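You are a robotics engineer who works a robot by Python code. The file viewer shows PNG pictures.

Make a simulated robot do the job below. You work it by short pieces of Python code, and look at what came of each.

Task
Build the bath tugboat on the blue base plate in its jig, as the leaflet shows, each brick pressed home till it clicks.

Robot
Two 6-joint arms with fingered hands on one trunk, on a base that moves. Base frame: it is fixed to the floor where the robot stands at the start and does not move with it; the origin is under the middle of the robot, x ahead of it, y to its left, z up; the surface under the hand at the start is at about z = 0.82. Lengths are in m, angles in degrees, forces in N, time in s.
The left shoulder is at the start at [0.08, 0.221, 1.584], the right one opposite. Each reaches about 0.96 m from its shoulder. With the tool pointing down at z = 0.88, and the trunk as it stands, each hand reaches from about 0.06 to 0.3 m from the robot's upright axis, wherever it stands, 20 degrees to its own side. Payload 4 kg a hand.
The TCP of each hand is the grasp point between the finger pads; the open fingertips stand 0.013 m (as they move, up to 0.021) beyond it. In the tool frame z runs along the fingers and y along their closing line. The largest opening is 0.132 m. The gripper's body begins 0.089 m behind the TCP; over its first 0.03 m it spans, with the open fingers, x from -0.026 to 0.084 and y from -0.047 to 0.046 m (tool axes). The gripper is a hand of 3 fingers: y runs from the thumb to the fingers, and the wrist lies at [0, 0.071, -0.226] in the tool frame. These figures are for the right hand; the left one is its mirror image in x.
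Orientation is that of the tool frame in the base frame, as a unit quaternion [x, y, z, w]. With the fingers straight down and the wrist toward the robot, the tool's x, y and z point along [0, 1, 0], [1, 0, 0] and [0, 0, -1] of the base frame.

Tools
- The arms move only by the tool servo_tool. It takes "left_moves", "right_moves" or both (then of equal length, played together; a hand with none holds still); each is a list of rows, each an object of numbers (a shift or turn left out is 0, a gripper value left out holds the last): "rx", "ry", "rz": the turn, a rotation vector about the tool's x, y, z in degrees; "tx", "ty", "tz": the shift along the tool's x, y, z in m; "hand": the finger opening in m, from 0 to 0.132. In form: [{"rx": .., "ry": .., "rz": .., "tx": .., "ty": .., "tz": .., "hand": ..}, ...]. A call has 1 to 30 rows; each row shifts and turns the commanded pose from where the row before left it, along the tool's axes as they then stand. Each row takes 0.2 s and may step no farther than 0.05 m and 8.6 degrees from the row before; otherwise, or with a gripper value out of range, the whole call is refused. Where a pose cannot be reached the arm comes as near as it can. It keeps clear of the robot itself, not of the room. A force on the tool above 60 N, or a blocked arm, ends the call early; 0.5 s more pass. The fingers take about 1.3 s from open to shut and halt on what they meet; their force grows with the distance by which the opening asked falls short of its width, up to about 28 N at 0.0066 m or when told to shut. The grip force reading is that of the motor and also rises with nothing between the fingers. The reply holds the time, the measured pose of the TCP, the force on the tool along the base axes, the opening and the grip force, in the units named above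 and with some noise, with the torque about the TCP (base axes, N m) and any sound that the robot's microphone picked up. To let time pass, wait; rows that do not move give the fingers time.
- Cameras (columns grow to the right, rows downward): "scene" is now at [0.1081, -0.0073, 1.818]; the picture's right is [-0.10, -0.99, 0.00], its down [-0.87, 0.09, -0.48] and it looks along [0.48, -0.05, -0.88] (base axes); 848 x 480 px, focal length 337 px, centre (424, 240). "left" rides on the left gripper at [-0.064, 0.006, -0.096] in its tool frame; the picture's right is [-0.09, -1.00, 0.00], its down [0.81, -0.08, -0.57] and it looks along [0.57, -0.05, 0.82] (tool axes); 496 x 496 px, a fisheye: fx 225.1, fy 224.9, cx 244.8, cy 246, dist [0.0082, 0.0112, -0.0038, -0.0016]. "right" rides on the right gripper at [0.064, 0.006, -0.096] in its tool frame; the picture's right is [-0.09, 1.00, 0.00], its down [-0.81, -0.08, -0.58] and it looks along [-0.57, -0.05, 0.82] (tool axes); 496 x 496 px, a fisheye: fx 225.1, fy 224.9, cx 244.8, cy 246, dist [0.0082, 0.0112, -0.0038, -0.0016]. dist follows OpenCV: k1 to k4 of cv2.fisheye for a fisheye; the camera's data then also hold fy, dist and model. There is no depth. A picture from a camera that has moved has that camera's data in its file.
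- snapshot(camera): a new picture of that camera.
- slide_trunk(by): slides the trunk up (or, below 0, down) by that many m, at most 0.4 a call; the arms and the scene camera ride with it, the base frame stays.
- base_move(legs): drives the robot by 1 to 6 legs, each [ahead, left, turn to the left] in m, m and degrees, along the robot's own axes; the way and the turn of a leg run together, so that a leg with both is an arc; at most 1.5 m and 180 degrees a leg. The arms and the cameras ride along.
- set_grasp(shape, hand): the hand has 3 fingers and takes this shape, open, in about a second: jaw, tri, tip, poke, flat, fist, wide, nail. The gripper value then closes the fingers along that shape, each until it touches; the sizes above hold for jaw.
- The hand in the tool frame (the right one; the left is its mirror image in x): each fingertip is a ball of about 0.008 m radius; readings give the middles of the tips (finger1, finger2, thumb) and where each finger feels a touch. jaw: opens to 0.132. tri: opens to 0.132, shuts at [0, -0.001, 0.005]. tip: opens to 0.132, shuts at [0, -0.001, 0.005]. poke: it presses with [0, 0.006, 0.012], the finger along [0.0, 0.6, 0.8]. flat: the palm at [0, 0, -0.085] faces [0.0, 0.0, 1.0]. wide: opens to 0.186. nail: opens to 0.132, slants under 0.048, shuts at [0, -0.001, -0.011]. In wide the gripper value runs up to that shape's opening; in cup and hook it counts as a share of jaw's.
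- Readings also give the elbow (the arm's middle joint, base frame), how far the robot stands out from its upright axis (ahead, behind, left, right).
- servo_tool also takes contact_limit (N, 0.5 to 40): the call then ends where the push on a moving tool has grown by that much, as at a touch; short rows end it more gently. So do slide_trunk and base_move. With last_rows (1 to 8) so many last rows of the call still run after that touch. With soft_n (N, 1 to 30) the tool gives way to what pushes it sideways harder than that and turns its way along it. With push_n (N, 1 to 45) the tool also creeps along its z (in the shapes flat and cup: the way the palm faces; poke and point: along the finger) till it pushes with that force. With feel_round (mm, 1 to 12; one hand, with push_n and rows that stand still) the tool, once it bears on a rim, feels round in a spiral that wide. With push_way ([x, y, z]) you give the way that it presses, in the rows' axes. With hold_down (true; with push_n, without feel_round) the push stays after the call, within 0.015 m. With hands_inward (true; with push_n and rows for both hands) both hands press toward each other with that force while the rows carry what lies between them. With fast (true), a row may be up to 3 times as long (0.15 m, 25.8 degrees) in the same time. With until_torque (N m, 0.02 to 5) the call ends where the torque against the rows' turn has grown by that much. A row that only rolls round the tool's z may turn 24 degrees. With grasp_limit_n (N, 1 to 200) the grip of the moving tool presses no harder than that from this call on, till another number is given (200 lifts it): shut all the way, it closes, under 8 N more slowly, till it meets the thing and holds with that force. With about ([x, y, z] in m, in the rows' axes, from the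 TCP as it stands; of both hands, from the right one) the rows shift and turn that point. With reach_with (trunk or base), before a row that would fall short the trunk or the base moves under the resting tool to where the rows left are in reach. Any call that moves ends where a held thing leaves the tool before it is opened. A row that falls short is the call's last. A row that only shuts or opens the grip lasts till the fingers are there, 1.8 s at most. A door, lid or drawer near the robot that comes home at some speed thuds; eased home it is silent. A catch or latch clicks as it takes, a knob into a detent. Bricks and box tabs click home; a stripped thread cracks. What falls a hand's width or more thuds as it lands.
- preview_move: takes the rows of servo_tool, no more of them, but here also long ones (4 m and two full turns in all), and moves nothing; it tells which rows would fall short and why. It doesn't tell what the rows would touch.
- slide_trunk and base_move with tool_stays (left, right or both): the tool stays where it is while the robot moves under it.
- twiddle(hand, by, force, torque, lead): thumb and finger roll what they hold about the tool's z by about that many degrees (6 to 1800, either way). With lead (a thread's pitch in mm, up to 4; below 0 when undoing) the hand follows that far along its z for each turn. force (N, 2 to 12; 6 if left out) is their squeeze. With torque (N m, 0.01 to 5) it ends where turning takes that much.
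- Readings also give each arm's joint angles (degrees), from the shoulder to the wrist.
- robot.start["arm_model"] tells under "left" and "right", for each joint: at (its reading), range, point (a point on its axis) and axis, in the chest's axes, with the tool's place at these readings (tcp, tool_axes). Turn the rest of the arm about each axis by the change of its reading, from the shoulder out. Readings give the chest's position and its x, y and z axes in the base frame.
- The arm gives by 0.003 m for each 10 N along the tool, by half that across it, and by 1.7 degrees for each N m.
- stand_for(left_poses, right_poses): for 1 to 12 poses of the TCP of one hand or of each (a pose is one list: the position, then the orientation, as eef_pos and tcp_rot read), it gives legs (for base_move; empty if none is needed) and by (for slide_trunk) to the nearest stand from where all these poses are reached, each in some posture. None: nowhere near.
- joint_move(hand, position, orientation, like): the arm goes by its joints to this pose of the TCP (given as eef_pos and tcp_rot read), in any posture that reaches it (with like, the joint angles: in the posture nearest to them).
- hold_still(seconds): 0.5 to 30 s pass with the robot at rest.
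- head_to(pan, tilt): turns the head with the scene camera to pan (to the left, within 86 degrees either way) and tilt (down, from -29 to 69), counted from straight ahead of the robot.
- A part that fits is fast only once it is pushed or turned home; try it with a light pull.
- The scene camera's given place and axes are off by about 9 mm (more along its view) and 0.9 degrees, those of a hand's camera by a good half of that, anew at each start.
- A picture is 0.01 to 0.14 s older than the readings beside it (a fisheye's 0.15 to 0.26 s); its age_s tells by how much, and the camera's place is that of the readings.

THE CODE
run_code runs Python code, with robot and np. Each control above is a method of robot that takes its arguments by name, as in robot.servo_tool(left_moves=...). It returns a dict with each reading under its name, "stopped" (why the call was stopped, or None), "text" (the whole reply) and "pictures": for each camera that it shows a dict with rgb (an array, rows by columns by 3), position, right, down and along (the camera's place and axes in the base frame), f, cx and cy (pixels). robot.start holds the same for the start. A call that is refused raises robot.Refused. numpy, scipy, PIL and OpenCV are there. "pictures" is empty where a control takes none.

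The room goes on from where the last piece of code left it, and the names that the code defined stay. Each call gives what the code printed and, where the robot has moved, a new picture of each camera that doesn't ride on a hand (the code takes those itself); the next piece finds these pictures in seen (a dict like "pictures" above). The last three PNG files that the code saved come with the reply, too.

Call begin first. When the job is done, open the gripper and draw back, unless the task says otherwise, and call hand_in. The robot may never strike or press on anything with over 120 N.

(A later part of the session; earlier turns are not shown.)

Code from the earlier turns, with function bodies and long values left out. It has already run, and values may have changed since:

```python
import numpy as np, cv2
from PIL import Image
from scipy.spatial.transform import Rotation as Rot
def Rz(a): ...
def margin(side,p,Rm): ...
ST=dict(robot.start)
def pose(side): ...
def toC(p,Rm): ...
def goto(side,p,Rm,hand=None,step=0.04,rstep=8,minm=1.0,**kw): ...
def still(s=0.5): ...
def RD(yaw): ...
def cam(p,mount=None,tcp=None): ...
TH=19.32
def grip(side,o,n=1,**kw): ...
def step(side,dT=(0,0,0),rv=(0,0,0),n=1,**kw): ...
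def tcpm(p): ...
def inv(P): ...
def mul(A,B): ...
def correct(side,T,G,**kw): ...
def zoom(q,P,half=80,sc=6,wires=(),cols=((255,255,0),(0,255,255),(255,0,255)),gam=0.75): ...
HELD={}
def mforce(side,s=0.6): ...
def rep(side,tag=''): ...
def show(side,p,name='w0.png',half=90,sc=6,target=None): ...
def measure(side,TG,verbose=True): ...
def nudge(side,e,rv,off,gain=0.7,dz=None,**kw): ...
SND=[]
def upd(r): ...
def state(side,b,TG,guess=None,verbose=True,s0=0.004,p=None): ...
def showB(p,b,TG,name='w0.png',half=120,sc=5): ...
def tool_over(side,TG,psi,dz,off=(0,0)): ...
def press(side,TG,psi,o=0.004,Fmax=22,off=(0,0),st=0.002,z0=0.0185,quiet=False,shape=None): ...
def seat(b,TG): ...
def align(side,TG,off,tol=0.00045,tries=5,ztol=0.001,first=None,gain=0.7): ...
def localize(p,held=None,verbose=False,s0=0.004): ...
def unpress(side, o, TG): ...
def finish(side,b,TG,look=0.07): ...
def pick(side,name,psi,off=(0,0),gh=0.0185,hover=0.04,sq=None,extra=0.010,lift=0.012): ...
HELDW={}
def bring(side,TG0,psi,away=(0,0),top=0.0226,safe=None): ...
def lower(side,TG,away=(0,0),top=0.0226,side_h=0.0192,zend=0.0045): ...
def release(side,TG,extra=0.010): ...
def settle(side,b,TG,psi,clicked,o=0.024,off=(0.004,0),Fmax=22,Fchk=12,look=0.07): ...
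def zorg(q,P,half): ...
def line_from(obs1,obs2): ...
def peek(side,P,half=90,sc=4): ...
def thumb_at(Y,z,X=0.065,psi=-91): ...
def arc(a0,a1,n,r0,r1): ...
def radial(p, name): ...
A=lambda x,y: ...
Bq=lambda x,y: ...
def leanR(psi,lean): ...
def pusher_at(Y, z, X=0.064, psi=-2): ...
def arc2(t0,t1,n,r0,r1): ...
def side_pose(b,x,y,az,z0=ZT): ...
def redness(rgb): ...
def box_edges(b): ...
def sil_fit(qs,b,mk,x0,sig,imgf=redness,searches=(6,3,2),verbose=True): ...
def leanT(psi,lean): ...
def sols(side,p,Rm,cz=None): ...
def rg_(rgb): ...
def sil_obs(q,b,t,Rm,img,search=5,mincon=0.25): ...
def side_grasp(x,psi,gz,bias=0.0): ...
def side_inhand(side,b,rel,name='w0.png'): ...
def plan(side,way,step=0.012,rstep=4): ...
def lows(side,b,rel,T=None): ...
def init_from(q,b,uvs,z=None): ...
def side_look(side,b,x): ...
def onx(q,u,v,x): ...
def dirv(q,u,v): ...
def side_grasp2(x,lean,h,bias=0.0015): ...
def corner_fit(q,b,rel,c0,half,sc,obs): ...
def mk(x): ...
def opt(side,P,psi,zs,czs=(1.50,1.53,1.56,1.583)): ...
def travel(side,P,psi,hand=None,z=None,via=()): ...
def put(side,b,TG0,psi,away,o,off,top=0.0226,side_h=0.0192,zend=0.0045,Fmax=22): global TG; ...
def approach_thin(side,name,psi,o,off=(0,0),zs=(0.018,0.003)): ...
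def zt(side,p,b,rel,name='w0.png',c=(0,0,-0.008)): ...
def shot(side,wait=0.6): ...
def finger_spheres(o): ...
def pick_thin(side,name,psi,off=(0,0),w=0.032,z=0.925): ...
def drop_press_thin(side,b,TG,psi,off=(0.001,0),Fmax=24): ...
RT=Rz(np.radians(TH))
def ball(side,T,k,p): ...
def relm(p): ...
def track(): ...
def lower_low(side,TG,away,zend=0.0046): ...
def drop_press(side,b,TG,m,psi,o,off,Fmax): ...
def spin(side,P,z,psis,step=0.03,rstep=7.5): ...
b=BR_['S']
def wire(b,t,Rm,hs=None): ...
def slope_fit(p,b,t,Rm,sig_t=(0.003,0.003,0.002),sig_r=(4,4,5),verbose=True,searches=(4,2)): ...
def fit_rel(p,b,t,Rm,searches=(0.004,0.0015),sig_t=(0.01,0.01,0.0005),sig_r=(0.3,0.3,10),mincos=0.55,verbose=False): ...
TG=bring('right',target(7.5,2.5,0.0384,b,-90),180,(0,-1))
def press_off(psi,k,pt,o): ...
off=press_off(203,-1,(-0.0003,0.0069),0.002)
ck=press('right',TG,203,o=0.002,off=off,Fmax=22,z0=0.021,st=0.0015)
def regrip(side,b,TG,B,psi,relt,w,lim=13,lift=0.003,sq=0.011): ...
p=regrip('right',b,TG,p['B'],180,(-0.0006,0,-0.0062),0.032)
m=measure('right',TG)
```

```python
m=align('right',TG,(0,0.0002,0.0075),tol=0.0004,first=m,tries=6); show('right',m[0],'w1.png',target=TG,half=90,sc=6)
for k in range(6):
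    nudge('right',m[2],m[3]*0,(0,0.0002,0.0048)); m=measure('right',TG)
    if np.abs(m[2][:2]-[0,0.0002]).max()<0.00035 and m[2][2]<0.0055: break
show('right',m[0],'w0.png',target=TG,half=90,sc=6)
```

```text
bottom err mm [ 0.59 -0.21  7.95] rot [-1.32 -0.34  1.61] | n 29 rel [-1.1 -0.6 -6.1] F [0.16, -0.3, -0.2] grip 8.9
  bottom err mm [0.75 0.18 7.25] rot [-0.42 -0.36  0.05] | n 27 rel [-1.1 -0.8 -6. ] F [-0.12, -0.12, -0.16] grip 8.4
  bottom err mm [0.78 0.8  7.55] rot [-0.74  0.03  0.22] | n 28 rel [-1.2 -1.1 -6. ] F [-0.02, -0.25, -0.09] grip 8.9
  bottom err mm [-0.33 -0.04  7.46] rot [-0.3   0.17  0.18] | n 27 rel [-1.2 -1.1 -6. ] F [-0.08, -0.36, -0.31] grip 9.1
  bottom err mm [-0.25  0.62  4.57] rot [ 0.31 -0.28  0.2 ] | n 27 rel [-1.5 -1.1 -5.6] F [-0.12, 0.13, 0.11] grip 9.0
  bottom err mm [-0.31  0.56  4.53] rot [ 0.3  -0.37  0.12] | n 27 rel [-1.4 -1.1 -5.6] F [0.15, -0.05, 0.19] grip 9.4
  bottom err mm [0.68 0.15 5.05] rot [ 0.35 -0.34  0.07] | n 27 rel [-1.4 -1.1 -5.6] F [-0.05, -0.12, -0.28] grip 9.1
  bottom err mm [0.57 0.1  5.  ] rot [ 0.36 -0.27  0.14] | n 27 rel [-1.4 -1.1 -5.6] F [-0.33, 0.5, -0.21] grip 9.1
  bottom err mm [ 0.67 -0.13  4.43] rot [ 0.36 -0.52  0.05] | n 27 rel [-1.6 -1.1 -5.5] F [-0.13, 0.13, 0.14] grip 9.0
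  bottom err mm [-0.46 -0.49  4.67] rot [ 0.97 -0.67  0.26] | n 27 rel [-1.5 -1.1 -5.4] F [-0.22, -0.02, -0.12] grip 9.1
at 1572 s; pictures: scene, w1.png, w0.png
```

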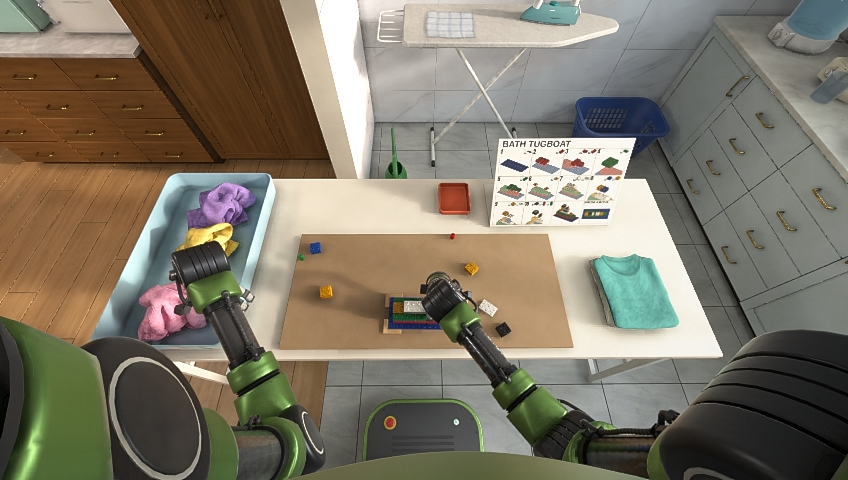

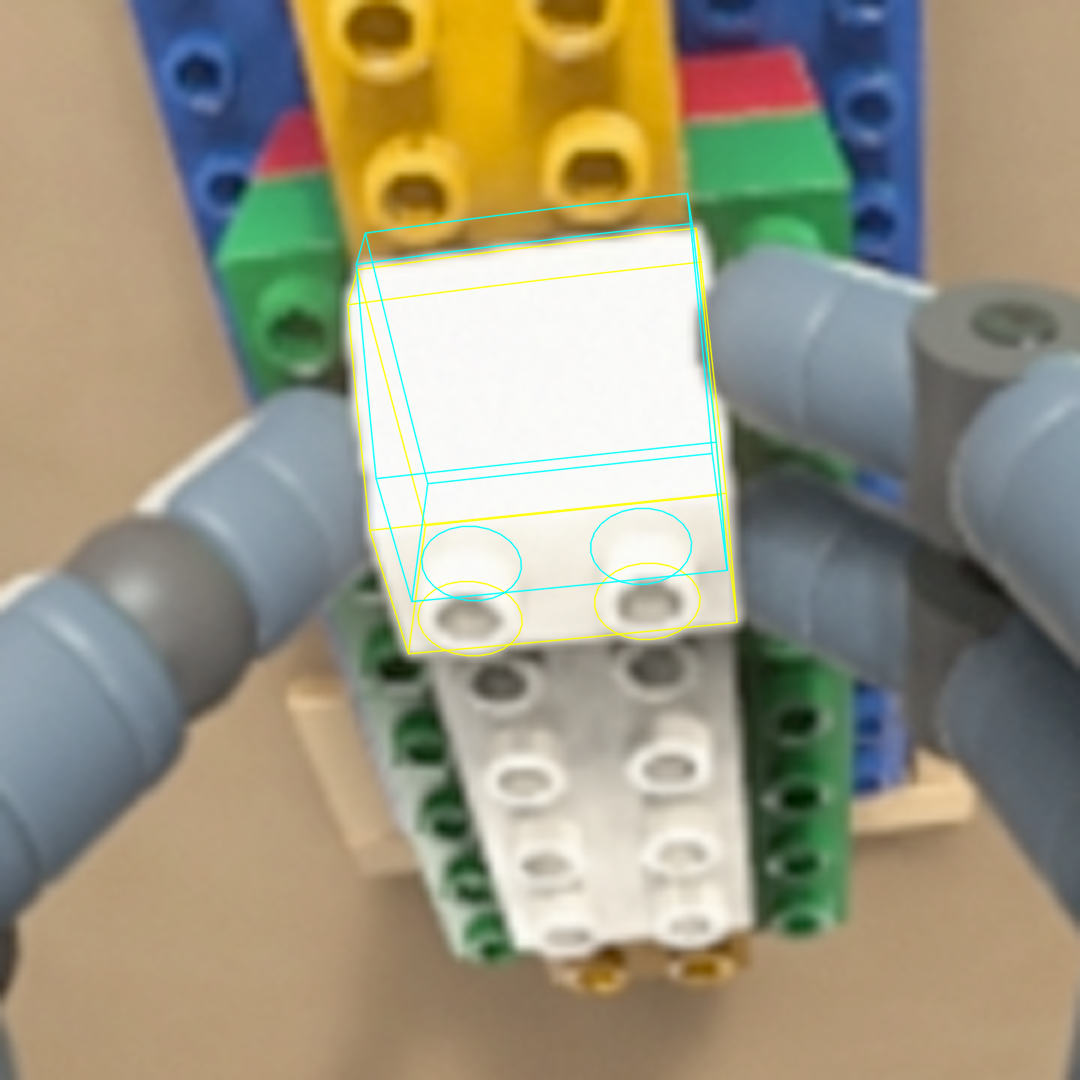

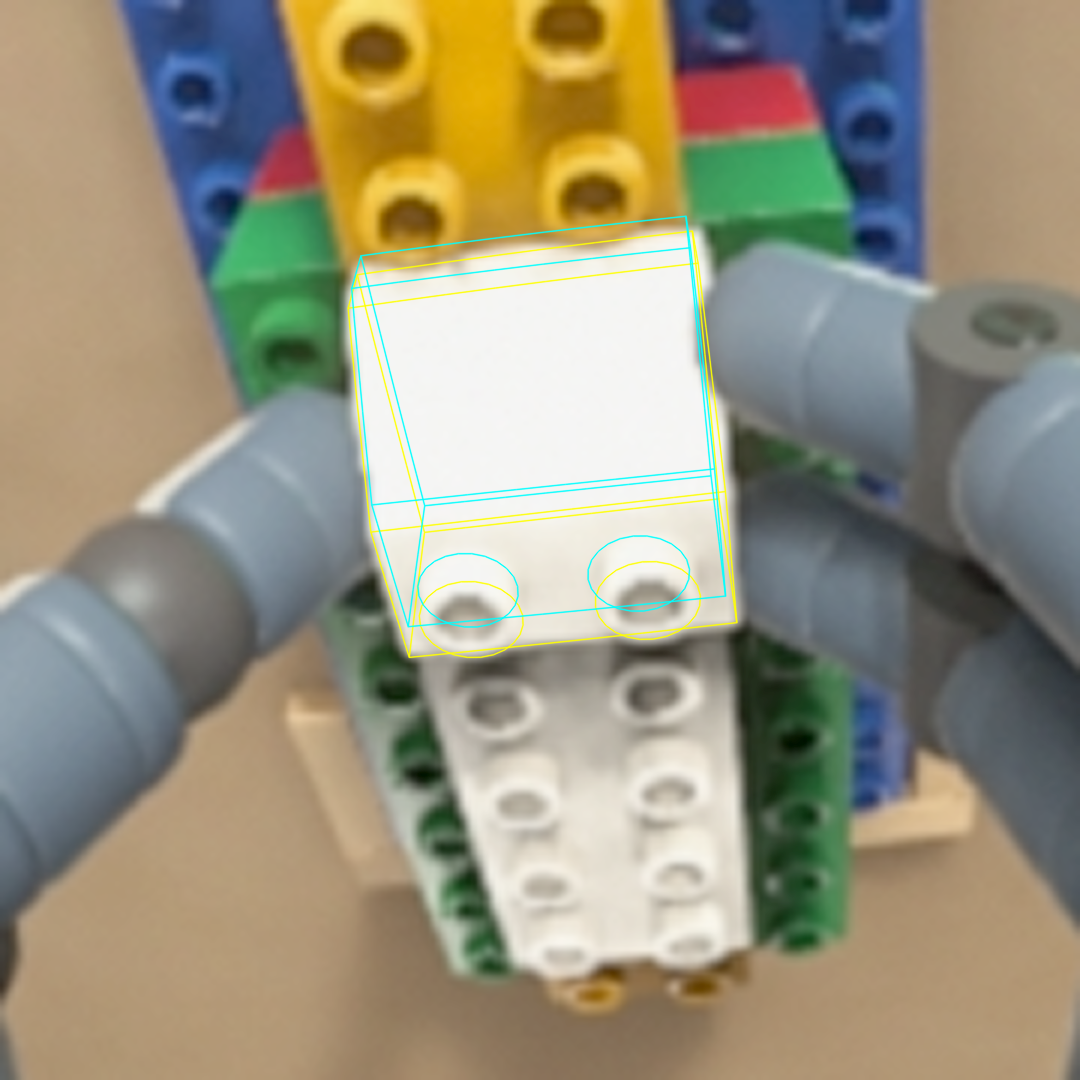

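```python
for k in range(10):
    nudge('right',m[2],m[3]*0,(0,0.0002,0.0044),gain=0.5); m=measure('right',TG)
    if np.abs(m[2][:2]-[0,0.0002]).max()<0.00032 and m[2][2]<0.0052: break
if np.abs(m[2][:2]).max()<0.0006:
    ck,p,e,rv=release('right',TG); print(ck); showB(p,b,TG,half=90,sc=6); state('right',b,TG,guess=p['B'])
```

```text
bottom err mm [0.45 0.28 4.25] rot [ 0.47 -0.73  0.28] | n 27 rel [-1.6 -1.  -5.6] F [-0.28, -0.15, 0.42] grip 9.2
  bottom err mm [0.39 0.2  4.29] rot [ 0.25 -0.74  0.27] | n 27 rel [-1.6 -1.  -5.6] F [-0.09, 0.31, 1.04] grip 8.9
  bottom err mm [-0.77  0.65  4.64] rot [ 0.33 -0.55  0.12] | n 27 rel [-1.5 -1.1 -5.6] F [-0.43, -0.05, -0.08] grip 9.1
  bottom err mm [-0.65  0.43  4.32] rot [ 0.46 -0.67  0.35] | n 27 rel [-1.5 -1.1 -5.6] F [-0.06, -0.14, 0.37] grip 9.5
  bottom err mm [0.18 0.33 4.24] rot [ 0.54 -0.76  0.09] | n 27 rel [-1.6 -1.1 -5.4] F [0.16, 0.3, 0.25] grip 9.6
  S top err mm [-0.67  0.21  3.96] rot [-1.52 -0.35 -0.21] | studs 2 res 0.33 nloc 31
False
  S top err mm [-0.67  0.37  3.97] rot [-2.14 -0.47 -0.35] | studs 2 res 0.32 nloc 29
at 1580 s; pictures: scene, w0.png
```

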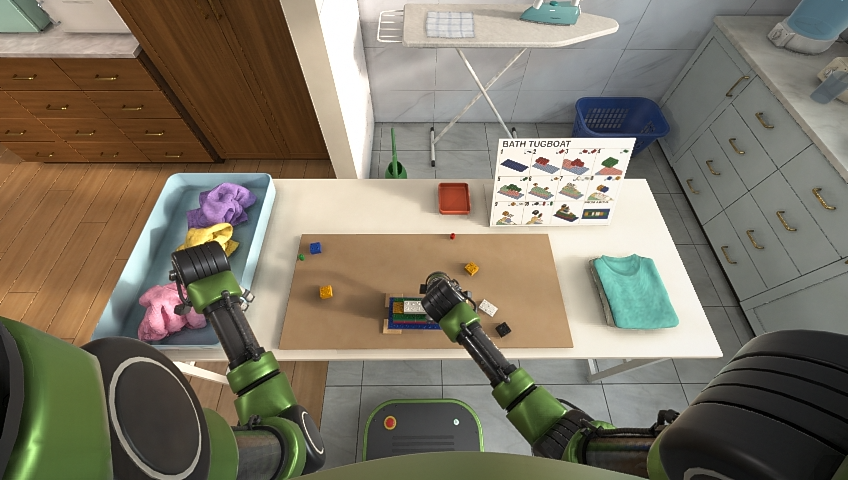

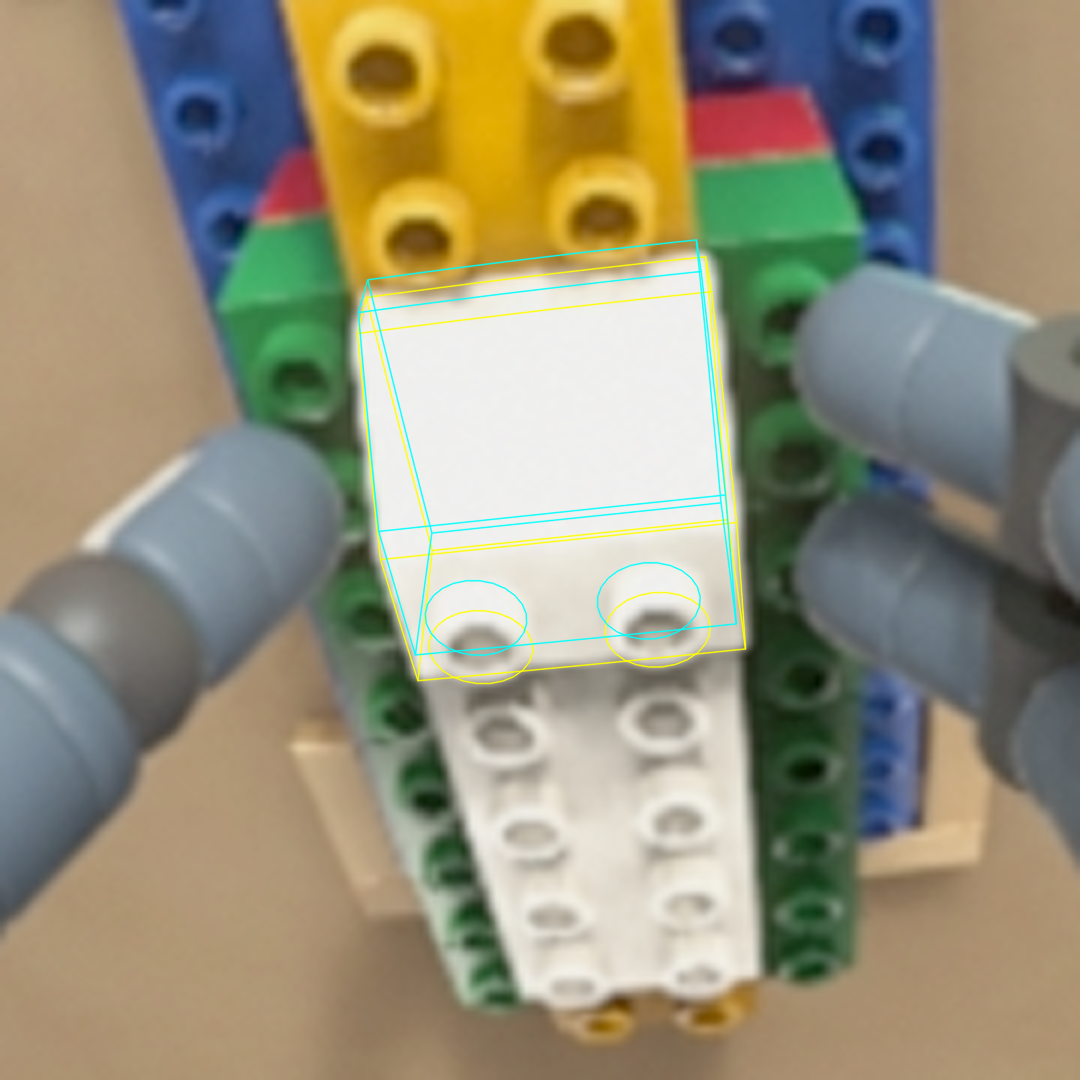

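```python
def press_pt(side,Rm,pt,tip,o,Fmax,st=0.0015,z0=0.0025,zmin=-0.012,watch=None):
    """bring the tool point 'tip' (a ball's middle) over pt (base frame: where that middle first touches) and press down"""
    n0=len(SND); G=(pt-Rm@tip,Rm)
    goto(side,G[0]+[0,0,0.012],Rm,hand=o,minm=-1)
    for k in range(3):
        p=shot(side); T=localize(p); d=RT.T@(G[0]-T[0]); print('   offset to go',(d*1000).round(1),'n',p['nloc'])
        if k and np.abs(d[:2]).max()<0.0006: break
        correct(side,T,(G[0]+[0,0,z0],Rm),step=0.005)
    for k in range(20):
        step(side,(0,0,-st)); F,r=mforce(side,0.5); dz=pose(side)[0][2]-G[0][2]
        s=''
        if watch: 
            try:
                p,T,e,rv=state(side,*watch,verbose=False,s0=0.003); s='piece %s %s'%((e*1000).round(1),rv.round(1))
            except Exception as ex: s=str(ex)
        print('  dz %.1f'%(dz*1000),'F',(RT.T@F).round(1),'tips y',(np.array(ST[side+'_fingertips'])[:,1]*1000).round(1),s)
        if F[2]>Fmax or len(SND)>n0 or dz<zmin: break
    return len(SND)>n0
step('right',(0,0,TG[0][2]+0.04-pose('right')[0][2]),n=3)
Rm=leanR(90,12); tipf=np.array([0,0.0095,0.005]); pt=TG[0]+RT@[-0.0003,0.0068,0.004+0.0085]
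print(margin('right',*toC(pt-Rm@tipf+[0,0,0.02],Rm)))
goto('right',TG[0]+[0,0,0.04],leanR(135,6),hand=0.004)
ck=press_pt('right',Rm,pt,tipf,0.004,12,watch=(b,TG))
p=shot('right'); q=cam(p,tcp=tcpm(p)); Image.fromarray(zoom(q,TG[0],90,6,[wire(b,*TG)])).save('w0.png')
```

```text
(np.float64(9.466785687058731), array([ -32.36819103,    3.29629362,    0.        ,   87.35286582,
        -23.99073337, -105.53321431,  -59.94909881]))
   offset to go [ -1.1  -0.5 -12.7] n 46
   offset to go [ 0.6 -0.1 -3.3] n 41
   offset to go [-0.3 -0.8 -2.8] n 42
  dz 0.8 F [0.  0.5 0.5] tips y [ 10.3   9.6 -10.5] piece [-0.6 -5.3  4.2] [ 7.1  2.9 -1.2]
  dz 0.7 F [ 0.  -0.4  3.6] tips y [ 10.3   9.1 -10.5] piece [ 0.  -3.4  3.6] [ 2.7  2.4 -1.9]
  dz -0.0 F [-2.4 -0.4  8.7] tips y [  8.6  12.4 -10.5] piece [-5.3 -2.2 10.5] [-0.1 -2.1  0.2]
  dz 1.4 F [-2.3  0.3 11. ] tips y [  8.6  10.7 -10.5] piece [-1.  -6.5  5.1] [ 9.6  2.8 -0.4]
  dz 1.2 F [-2.5  0.2 15.1] tips y [ 10.1   8.9 -10.5] piece [-3.4 -1.8  8.3] [-0.7  0.1  0.7]
at 1599 s; pictures: scene, w0.png
```

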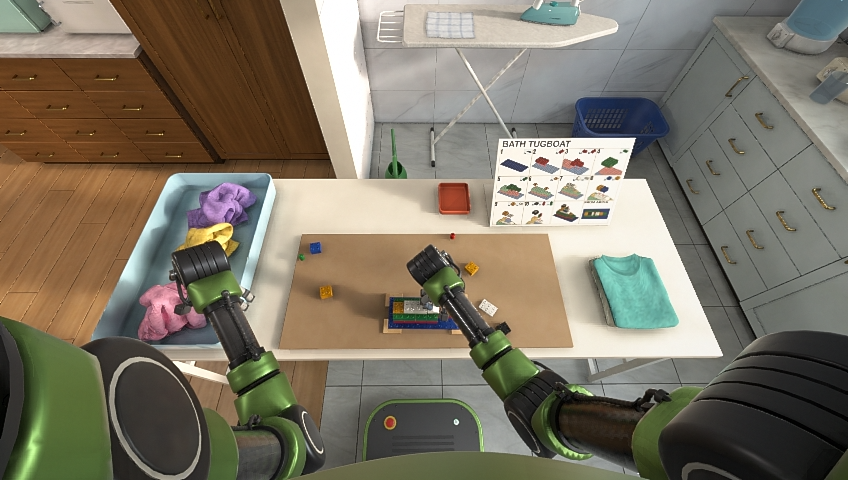

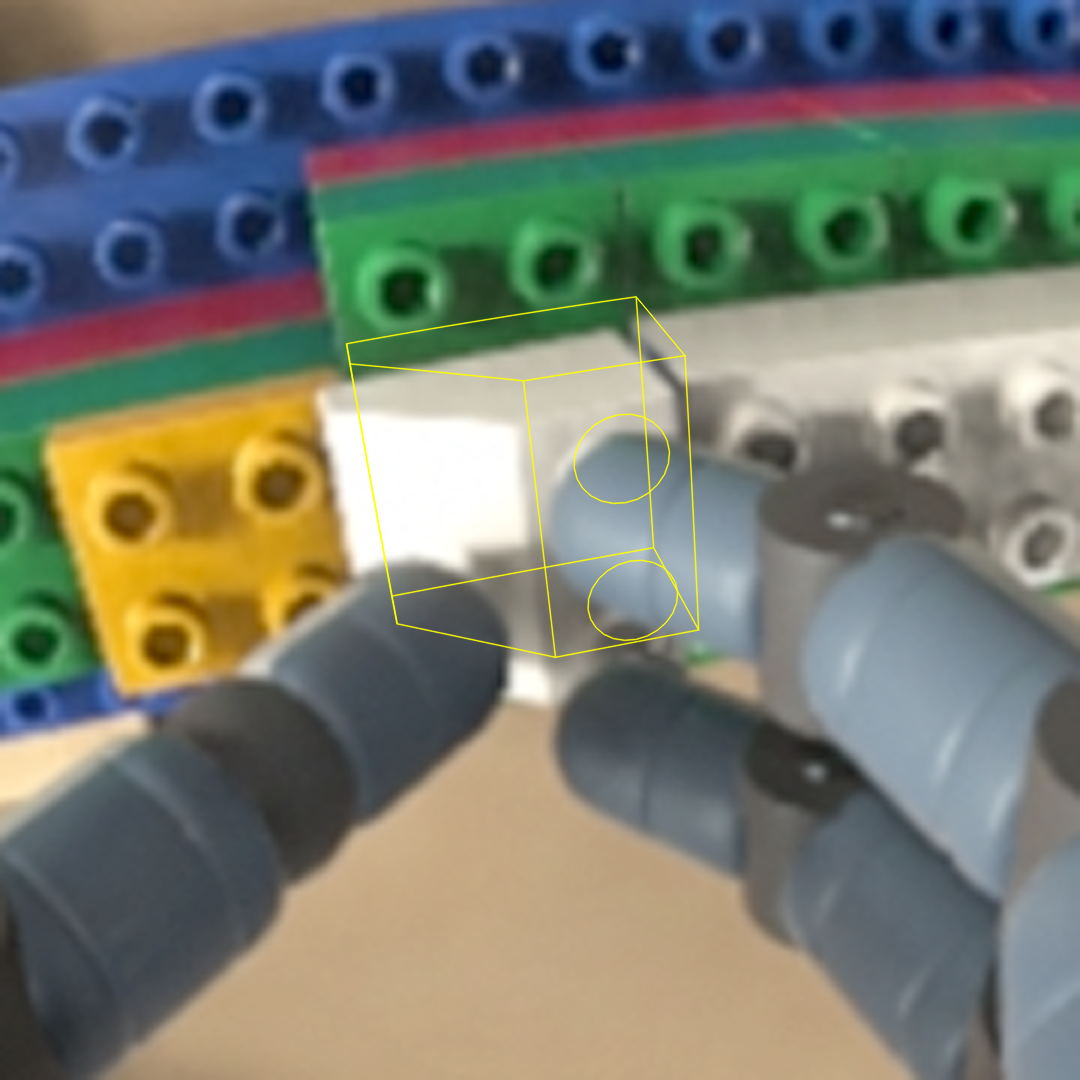

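```python
step('right',(0,0,0.006),n=3); step('right',(0,0,0.012),n=2); grip('right',0.07,1)
p=shot('right'); T=localize(p); q=cam(p,tcp=T); pS=p
Bn=(TG[0]+RT@[0.0,-0.001,0.0043],TG[1])
Image.fromarray(zoom(q,TG[0],70,8,[wire(b,*Bn)])).save('w0.png')
Rm=leanR(90,12)@Rot.from_euler('y',-25,degrees=True).as_matrix(); print((RT.T@Rm[:,2]).round(2),margin('right',*toC(TG[0]+[0,0,0.03],Rm)))
goto('right',TG[0]+RT@[-0.02,0,0.025],Rm)
p=shot('right'); T=localize(p); q=cam(p,tcp=T); pS2=p
Image.fromarray(zoom(q,TG[0]-[0,0,0.01],70,8,[wire(b,*Bn)])).save('w1.png')
```

```text
[ 0.42  0.19 -0.89] (np.float64(21.804443317710195), array([-42.41967973,  -7.13585239,   0.        ,  94.18586493,
       -35.13481736, -93.19555668, -35.06766047]))
at 1605 s; pictures: scene, w0.png, w1.png
```

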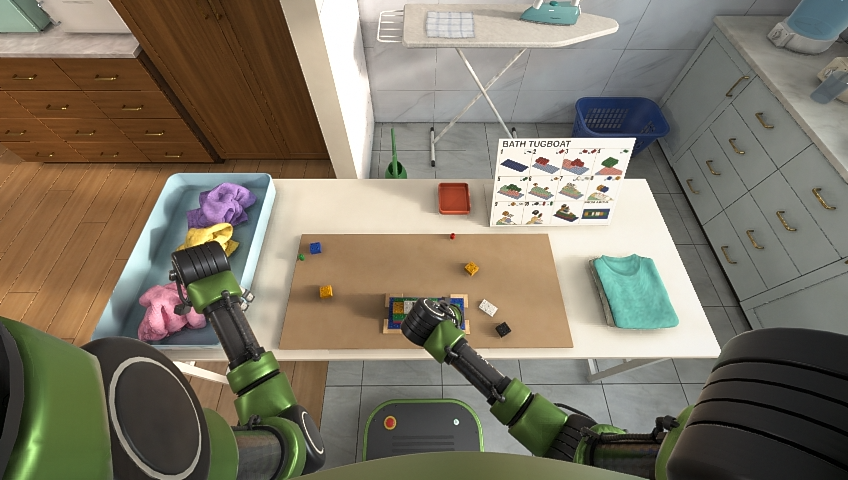

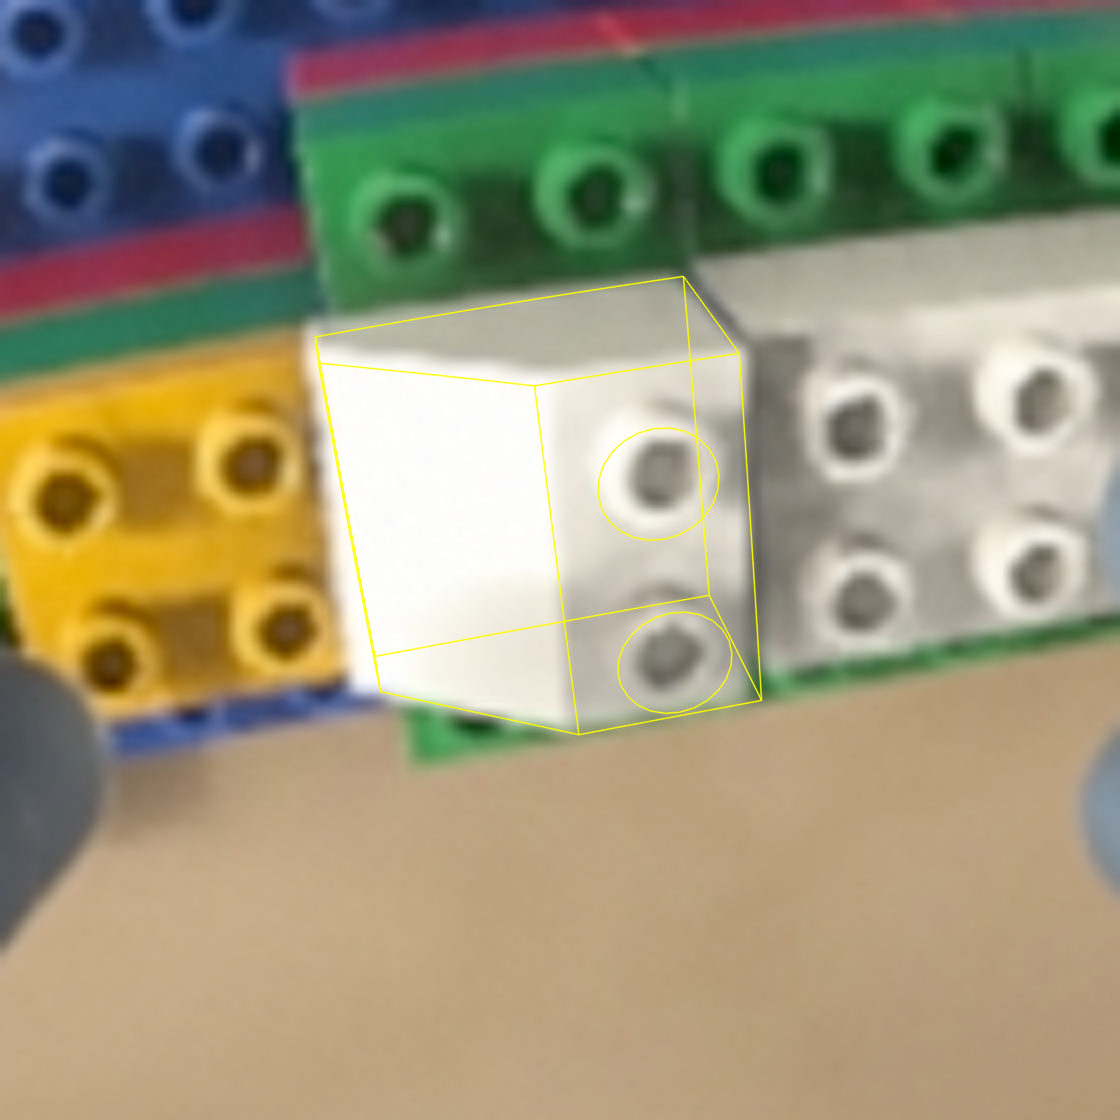

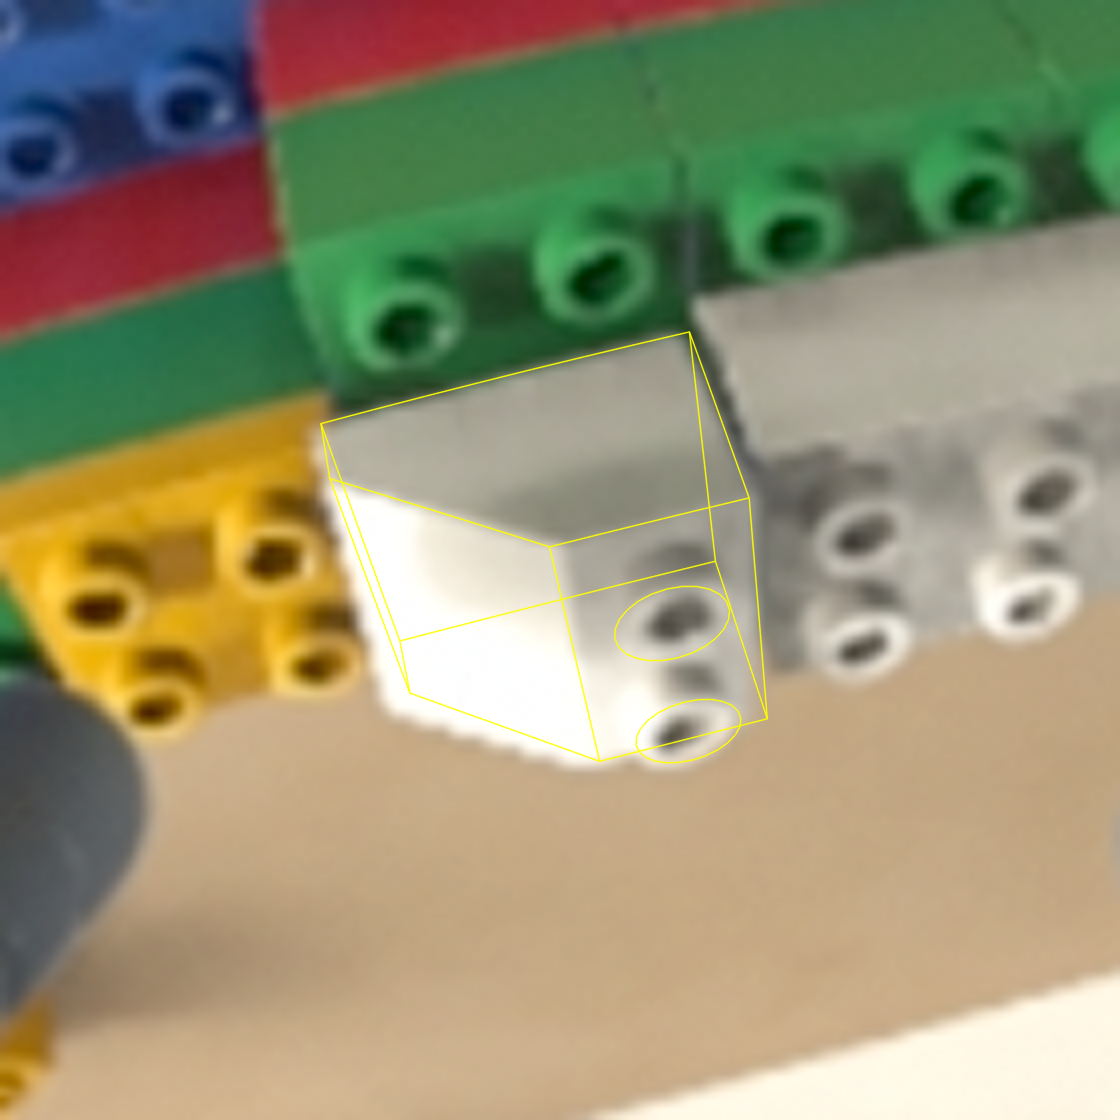

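```python
step('right',(0,0,0.01),n=2); goto('right',TG[0]+[0,0,0.04],leanR(135,6)); goto('right',*tool_over('right',TG,180,0.03),hand=0.042)
p,T,e,rv=state('right',b,TG,guess=(TG[0]+RT@[-0.001,-0.0012,0.0045],TG[1]))
p=regrip('right',b,TG,p['B'],180,(-0.0006,0,-0.0058),0.032); m=measure('right',TG)
m=align('right',TG,(0,0.0002,0.0075),tol=0.0005,first=m,tries=5); show('right',m[0],'w1.png',target=TG,half=90,sc=6)
for k in range(10):
    nudge('right',m[2],m[3]*0,(0.0002,0.0002,0.0046),gain=0.5); m=measure('right',TG)
    if np.abs(m[2][:2]-[0.0002,0.0002]).max()<0.00032 and m[2][2]<0.0052: break
show('right',m[0],'w0.png',target=TG,half=90,sc=6)
```

```text
S top err mm [-1.29 -0.4   3.82] rot [-2.01  0.72 -2.75] | studs 2 res 0.15 nloc 38
  S top err mm [-1.15 -0.37  4.03] rot [-2.01  0.41 -2.83] | studs 2 res 0.19 nloc 40
  S top err mm [-1.32 -0.33  4.09] rot [-1.92 -0.36 -3.29] | studs 2 res 0.29 nloc 33
   grasp err [ 0.83 -0.48  1.31] [0.16, 0.0, -0.24]
  S top err mm [-1.37 -0.23  4.04] rot [-2.   -0.28 -3.14] | studs 2 res 0.31 nloc 31
   grasp err [0.02 0.3  0.11] [-0.03, 0.23, 0.12]
None
held z 0.9032 F [-0.04 -0.14  0.25] open 0.0274 grip 13.0 tips [[12.2, 22.1, 5.4], [-11.0, 21.8, 4.5], [0.3, -20.7, 3.7]] touch [[0.012, 0.0167, 0.0065], [-0.0115, 0.0157, 0.0048], [-0.0006, -0.0154, 0.0041]]
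  slope edges 62 studs 2 res 0.18 in tool mm [-1.51  1.24 -5.51] yaw 1.95 tilt(x,y) [-4.09  2.85]
  bottom err mm [-1.28 -1.38  7.02] rot [-4.32 -2.98 -5.29] | n 30 rel [-1.6  1.3 -5.5] F [-0.45, 0.23, 0.54] grip 13.1
  bottom err mm [ 1.04 -0.25  7.82] rot [-1.19 -1.01 -1.68] | n 27 rel [-1.6  1.3 -5.4] F [-0.2, 0.14, -0.4] grip 12.8
  bottom err mm [ 0.58 -0.27  7.35] rot [-0.34 -0.53 -0.7 ] | n 22 rel [-1.6  1.3 -5.4] F [-0.14, -0.24, -0.06] grip 12.9
  bottom err mm [0.5  0.28 7.84] rot [-0.32 -0.54 -0.24] | n 22 rel [-1.7  1.4 -5.4] F [-0.08, -0.29, 0.28] grip 13.0
  bottom err mm [-0.18 -0.27  7.39] rot [-0.84  0.44 -0.12] | n 22 rel [-1.7  0.6 -5.6] F [0.11, -0.07, -0.12] grip 12.7
  bottom err mm [-0.26  0.54  4.97] rot [-0.52  0.52  0.11] | n 22 rel [-1.8  0.6 -5.6] F [-0.19, 0.04, 0.09] grip 12.8
  bottom err mm [-0.21  0.72  4.79] rot [-0.63  0.06  0.1 ] | n 22 rel [-1.8  0.7 -5.7] F [-0.17, 0.16, 0.83] grip 12.9
  bottom err mm [-0.15  0.69  4.62] rot [-0.39 -0.1   0.32] | n 22 rel [-1.9  0.6 -5.5] F [0.24, 0.66, 1.49] grip 13.0
  bottom err mm [-0.16  0.64  4.6 ] rot [-0.48 -0.21  0.26] | n 22 rel [-1.9  0.7 -5.5] F [-0.08, 0.2, 1.13] grip 13.2
  bottom err mm [0.46 0.38 4.32] rot [-0.37 -0.27  0.26] | n 22 rel [-2.1  0.6 -5.4] F [-0.31, 0.74, 1.14] grip 12.9
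at 1629 s; pictures: scene, w1.png, w0.png
```

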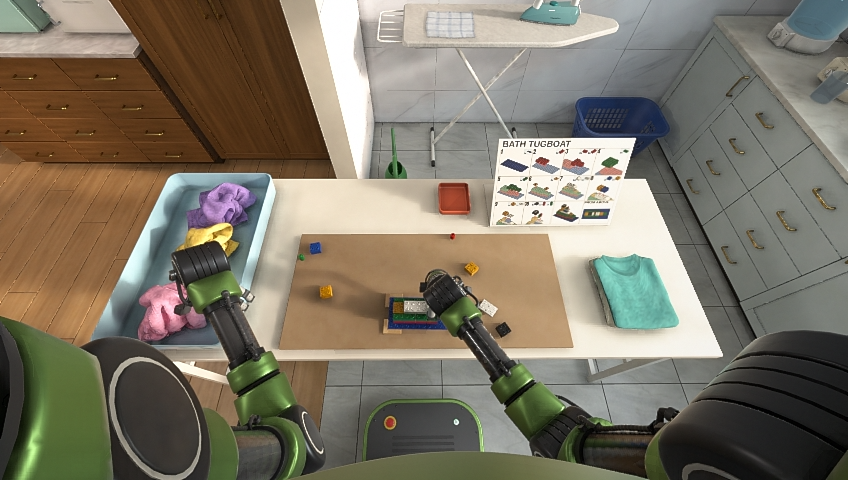

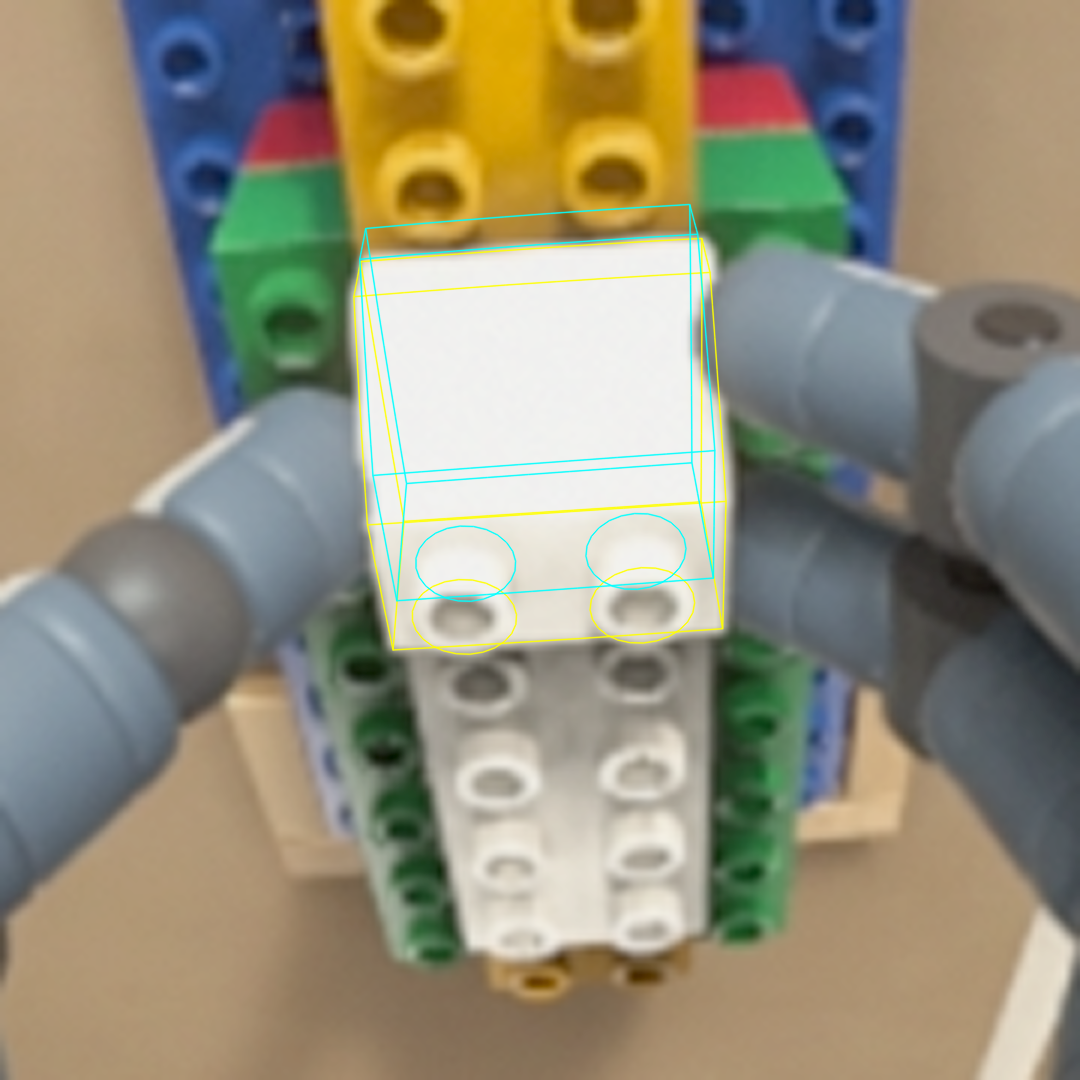

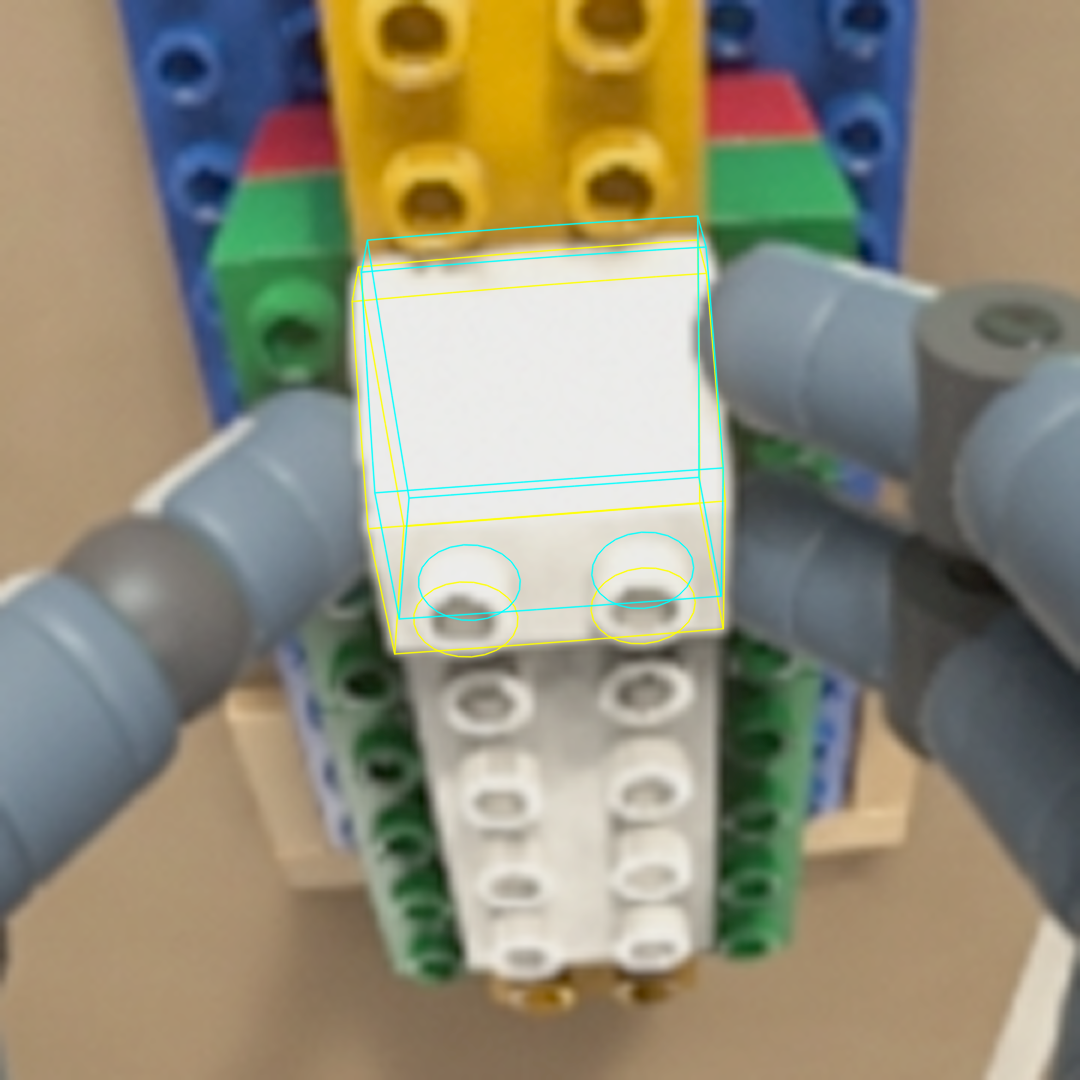

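```python
for k in range(7):
    step('right',(-0.0002 if k==0 else 0,0,-0.0008)); m=measure('right',TG)
    print('      ',(np.array(ST['right_fingertips'])*1000).round(1).tolist())
    if ST['right_mean force'][2]>7 or m[2][2]<0.002 or HELD['right'][1][0][2]>-0.0035 or HELD['right'][1][0][2]<-0.0075 or np.abs(m[2][:2]).max()>0.0012: break
show('right',m[0],'w0.png',target=TG,half=90,sc=6)
```

```text
bottom err mm [0.41 0.45 3.98] rot [-0.59 -0.45  0.55] | n 22 rel [-2.2  0.6 -5.5] F [-0.55, 0.97, 2.97] grip 13.3
       [[12.2, 22.1, 5.4], [-11.0, 21.0, 5.0], [0.3, -22.3, 3.5]]
  bottom err mm [0.37 0.5  3.78] rot [-0.86 -0.37  0.6 ] | n 22 rel [-2.3  0.6 -5.4] F [-0.18, 1.27, 3.59] grip 13.1
       [[12.2, 22.1, 5.4], [-11.0, 21.0, 5.0], [0.1, -22.2, 2.5]]
  bottom err mm [0.36 0.49 3.64] rot [-1.06 -0.37  0.57] | n 22 rel [-2.3  0.6 -5.5] F [-0.5, 1.17, 4.09] grip 13.4
       [[12.2, 22.1, 5.4], [-11.0, 21.0, 5.0], [0.1, -22.2, 2.5]]
  bottom err mm [0.46 0.72 3.14] rot [-1.59 -0.73  0.64] | n 22 rel [-2.6  0.8 -5.5] F [-0.88, 0.55, 5.97] grip 12.4
       [[12.2, 22.1, 5.4], [-11.0, 21.0, 5.0], [0.1, -22.2, 2.5]]
  bottom err mm [0.46 0.58 3.26] rot [-1.96 -0.83  0.62] | n 22 rel [-2.6  0.9 -5.7] F [-0.83, 0.34, 6.49] grip 13.0
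       [[12.2, 22.1, 5.4], [-11.0, 21.0, 5.0], [0.2, -21.1, 3.2]]
  bottom err mm [0.44 0.71 3.1 ] rot [-1.74 -0.54  0.85] | n 22 rel [-2.6  1.  -5.9] F [-0.88, 0.35, 8.67] grip 13.0
       [[12.2, 22.1, 5.4], [-11.0, 21.0, 5.0], [0.2, -21.1, 3.2]]
at 1635 s; pictures: scene, w0.png
```

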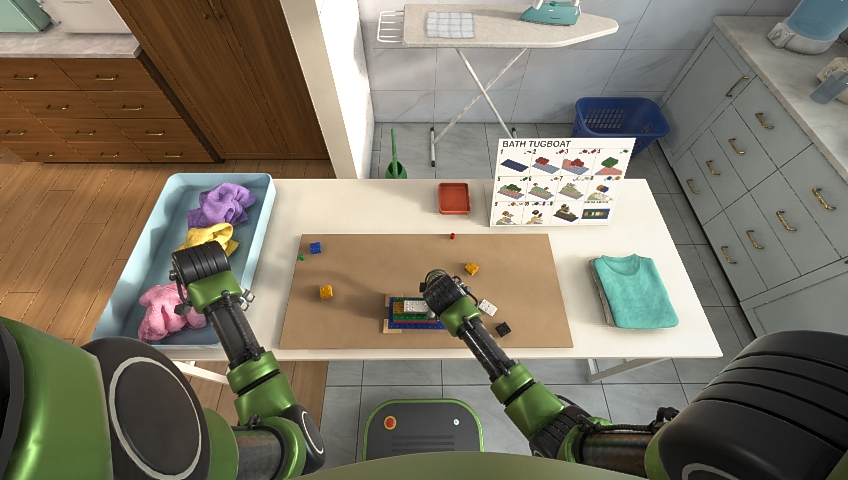

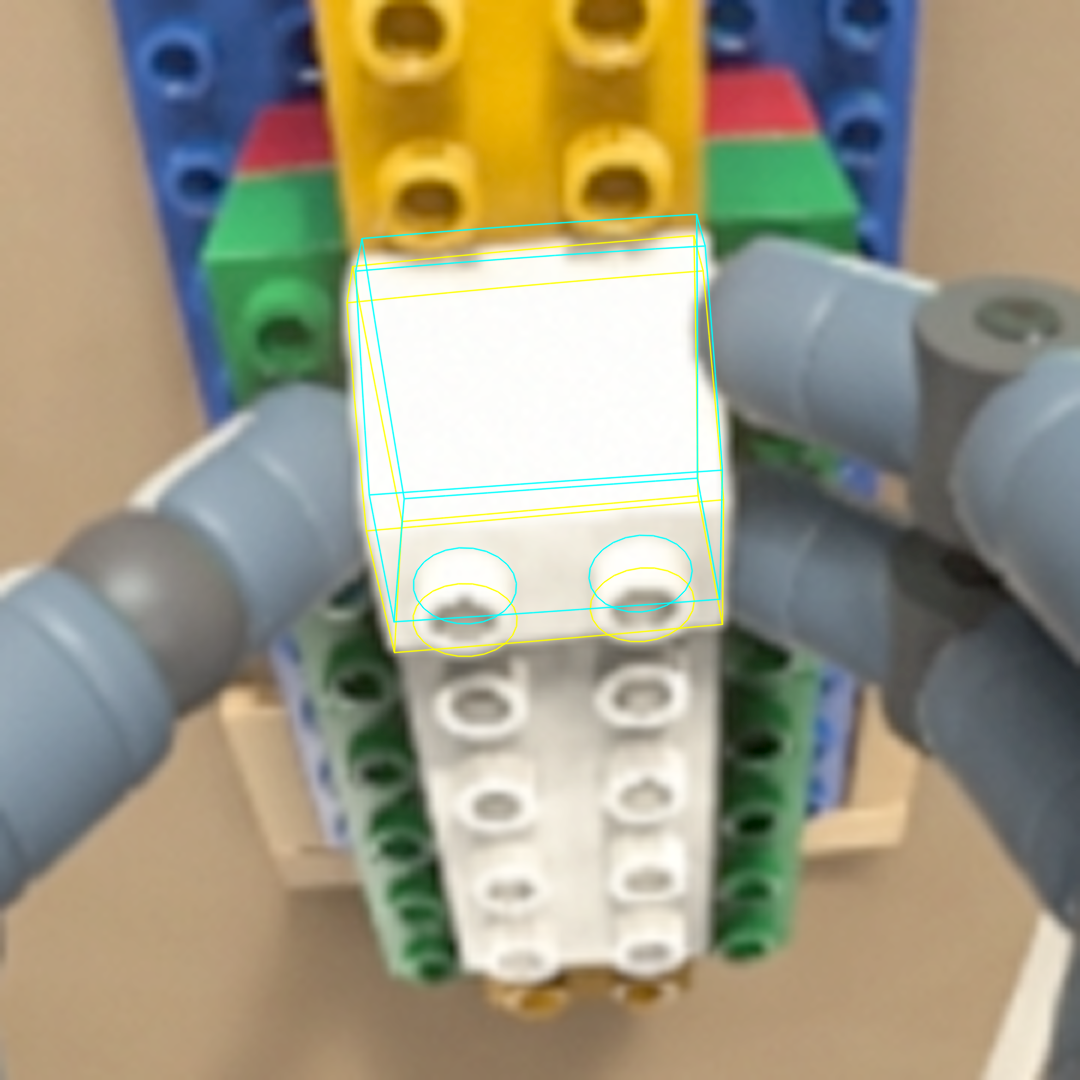

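```python
rep('right'); print(ST['right_torque'])
n0=len(SND)
for k in range(4):
    step('right',(0,0,-0.0008)); m=measure('right',TG); r=still(0.5)
    print('      ',r.get('right_touch'),r['right_torque'])
    if ST['right_mean force'][2]>13 or m[2][2]<0.0012 or HELD['right'][1][0][2]>-0.0035 or HELD['right'][1][0][2]<-0.0078 or np.abs(m[2][:2]).max()>0.0013 or len(SND)>n0: break
show('right',m[0],'w0.png',target=TG,half=90,sc=6)
```

```text
z 0.8990 F [-0.95 -0.26  8.86] open 0.0289 grip 12.7 tips [[12.2, 22.1, 5.4], [-11.0, 21.0, 5.0], [0.2, -21.1, 3.2]] touch [[0.0107, 0.0174, 0.005], [-0.0108, 0.0153, 0.0061], [0.0, -0.0148, 0.004]]
[-0.03, -0.05, 0.03]
  bottom err mm [0.32 0.85 2.99] rot [-1.51 -0.36  0.75] | n 24 rel [-2.5  1.  -6.1] F [-1.22, -0.54, 11.27] grip 12.6
       [[0.0119, 0.0178, 0.0053], [-0.0109, 0.0159, 0.0055], [0.0004, -0.0151, 0.004]] [-0.04, -0.07, 0.01]
  bottom err mm [0.45 0.83 2.98] rot [-1.22 -0.8   0.67] | n 24 rel [-2.4  1.1 -6.6] F [-1.55, -0.52, 13.08] grip 13.3
       [[0.0125, 0.0168, 0.0041], [-0.0103, 0.016, 0.0047], [-0.0006, -0.0144, 0.0041]] [-0.01, -0.03, -0.04]
  bottom err mm [0.46 0.82 3.16] rot [-1.33 -0.79  0.43] | n 22 rel [-2.4  1.1 -6.8] F [-1.82, -0.89, 13.49] grip 12.9
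       [[0.0117, 0.0176, 0.0037], [-0.011, 0.016, 0.0044], [0.0006, -0.0148, 0.0041]] [-0.03, -0.03, 0.0]
at 1640 s; pictures: scene, w0.png
```

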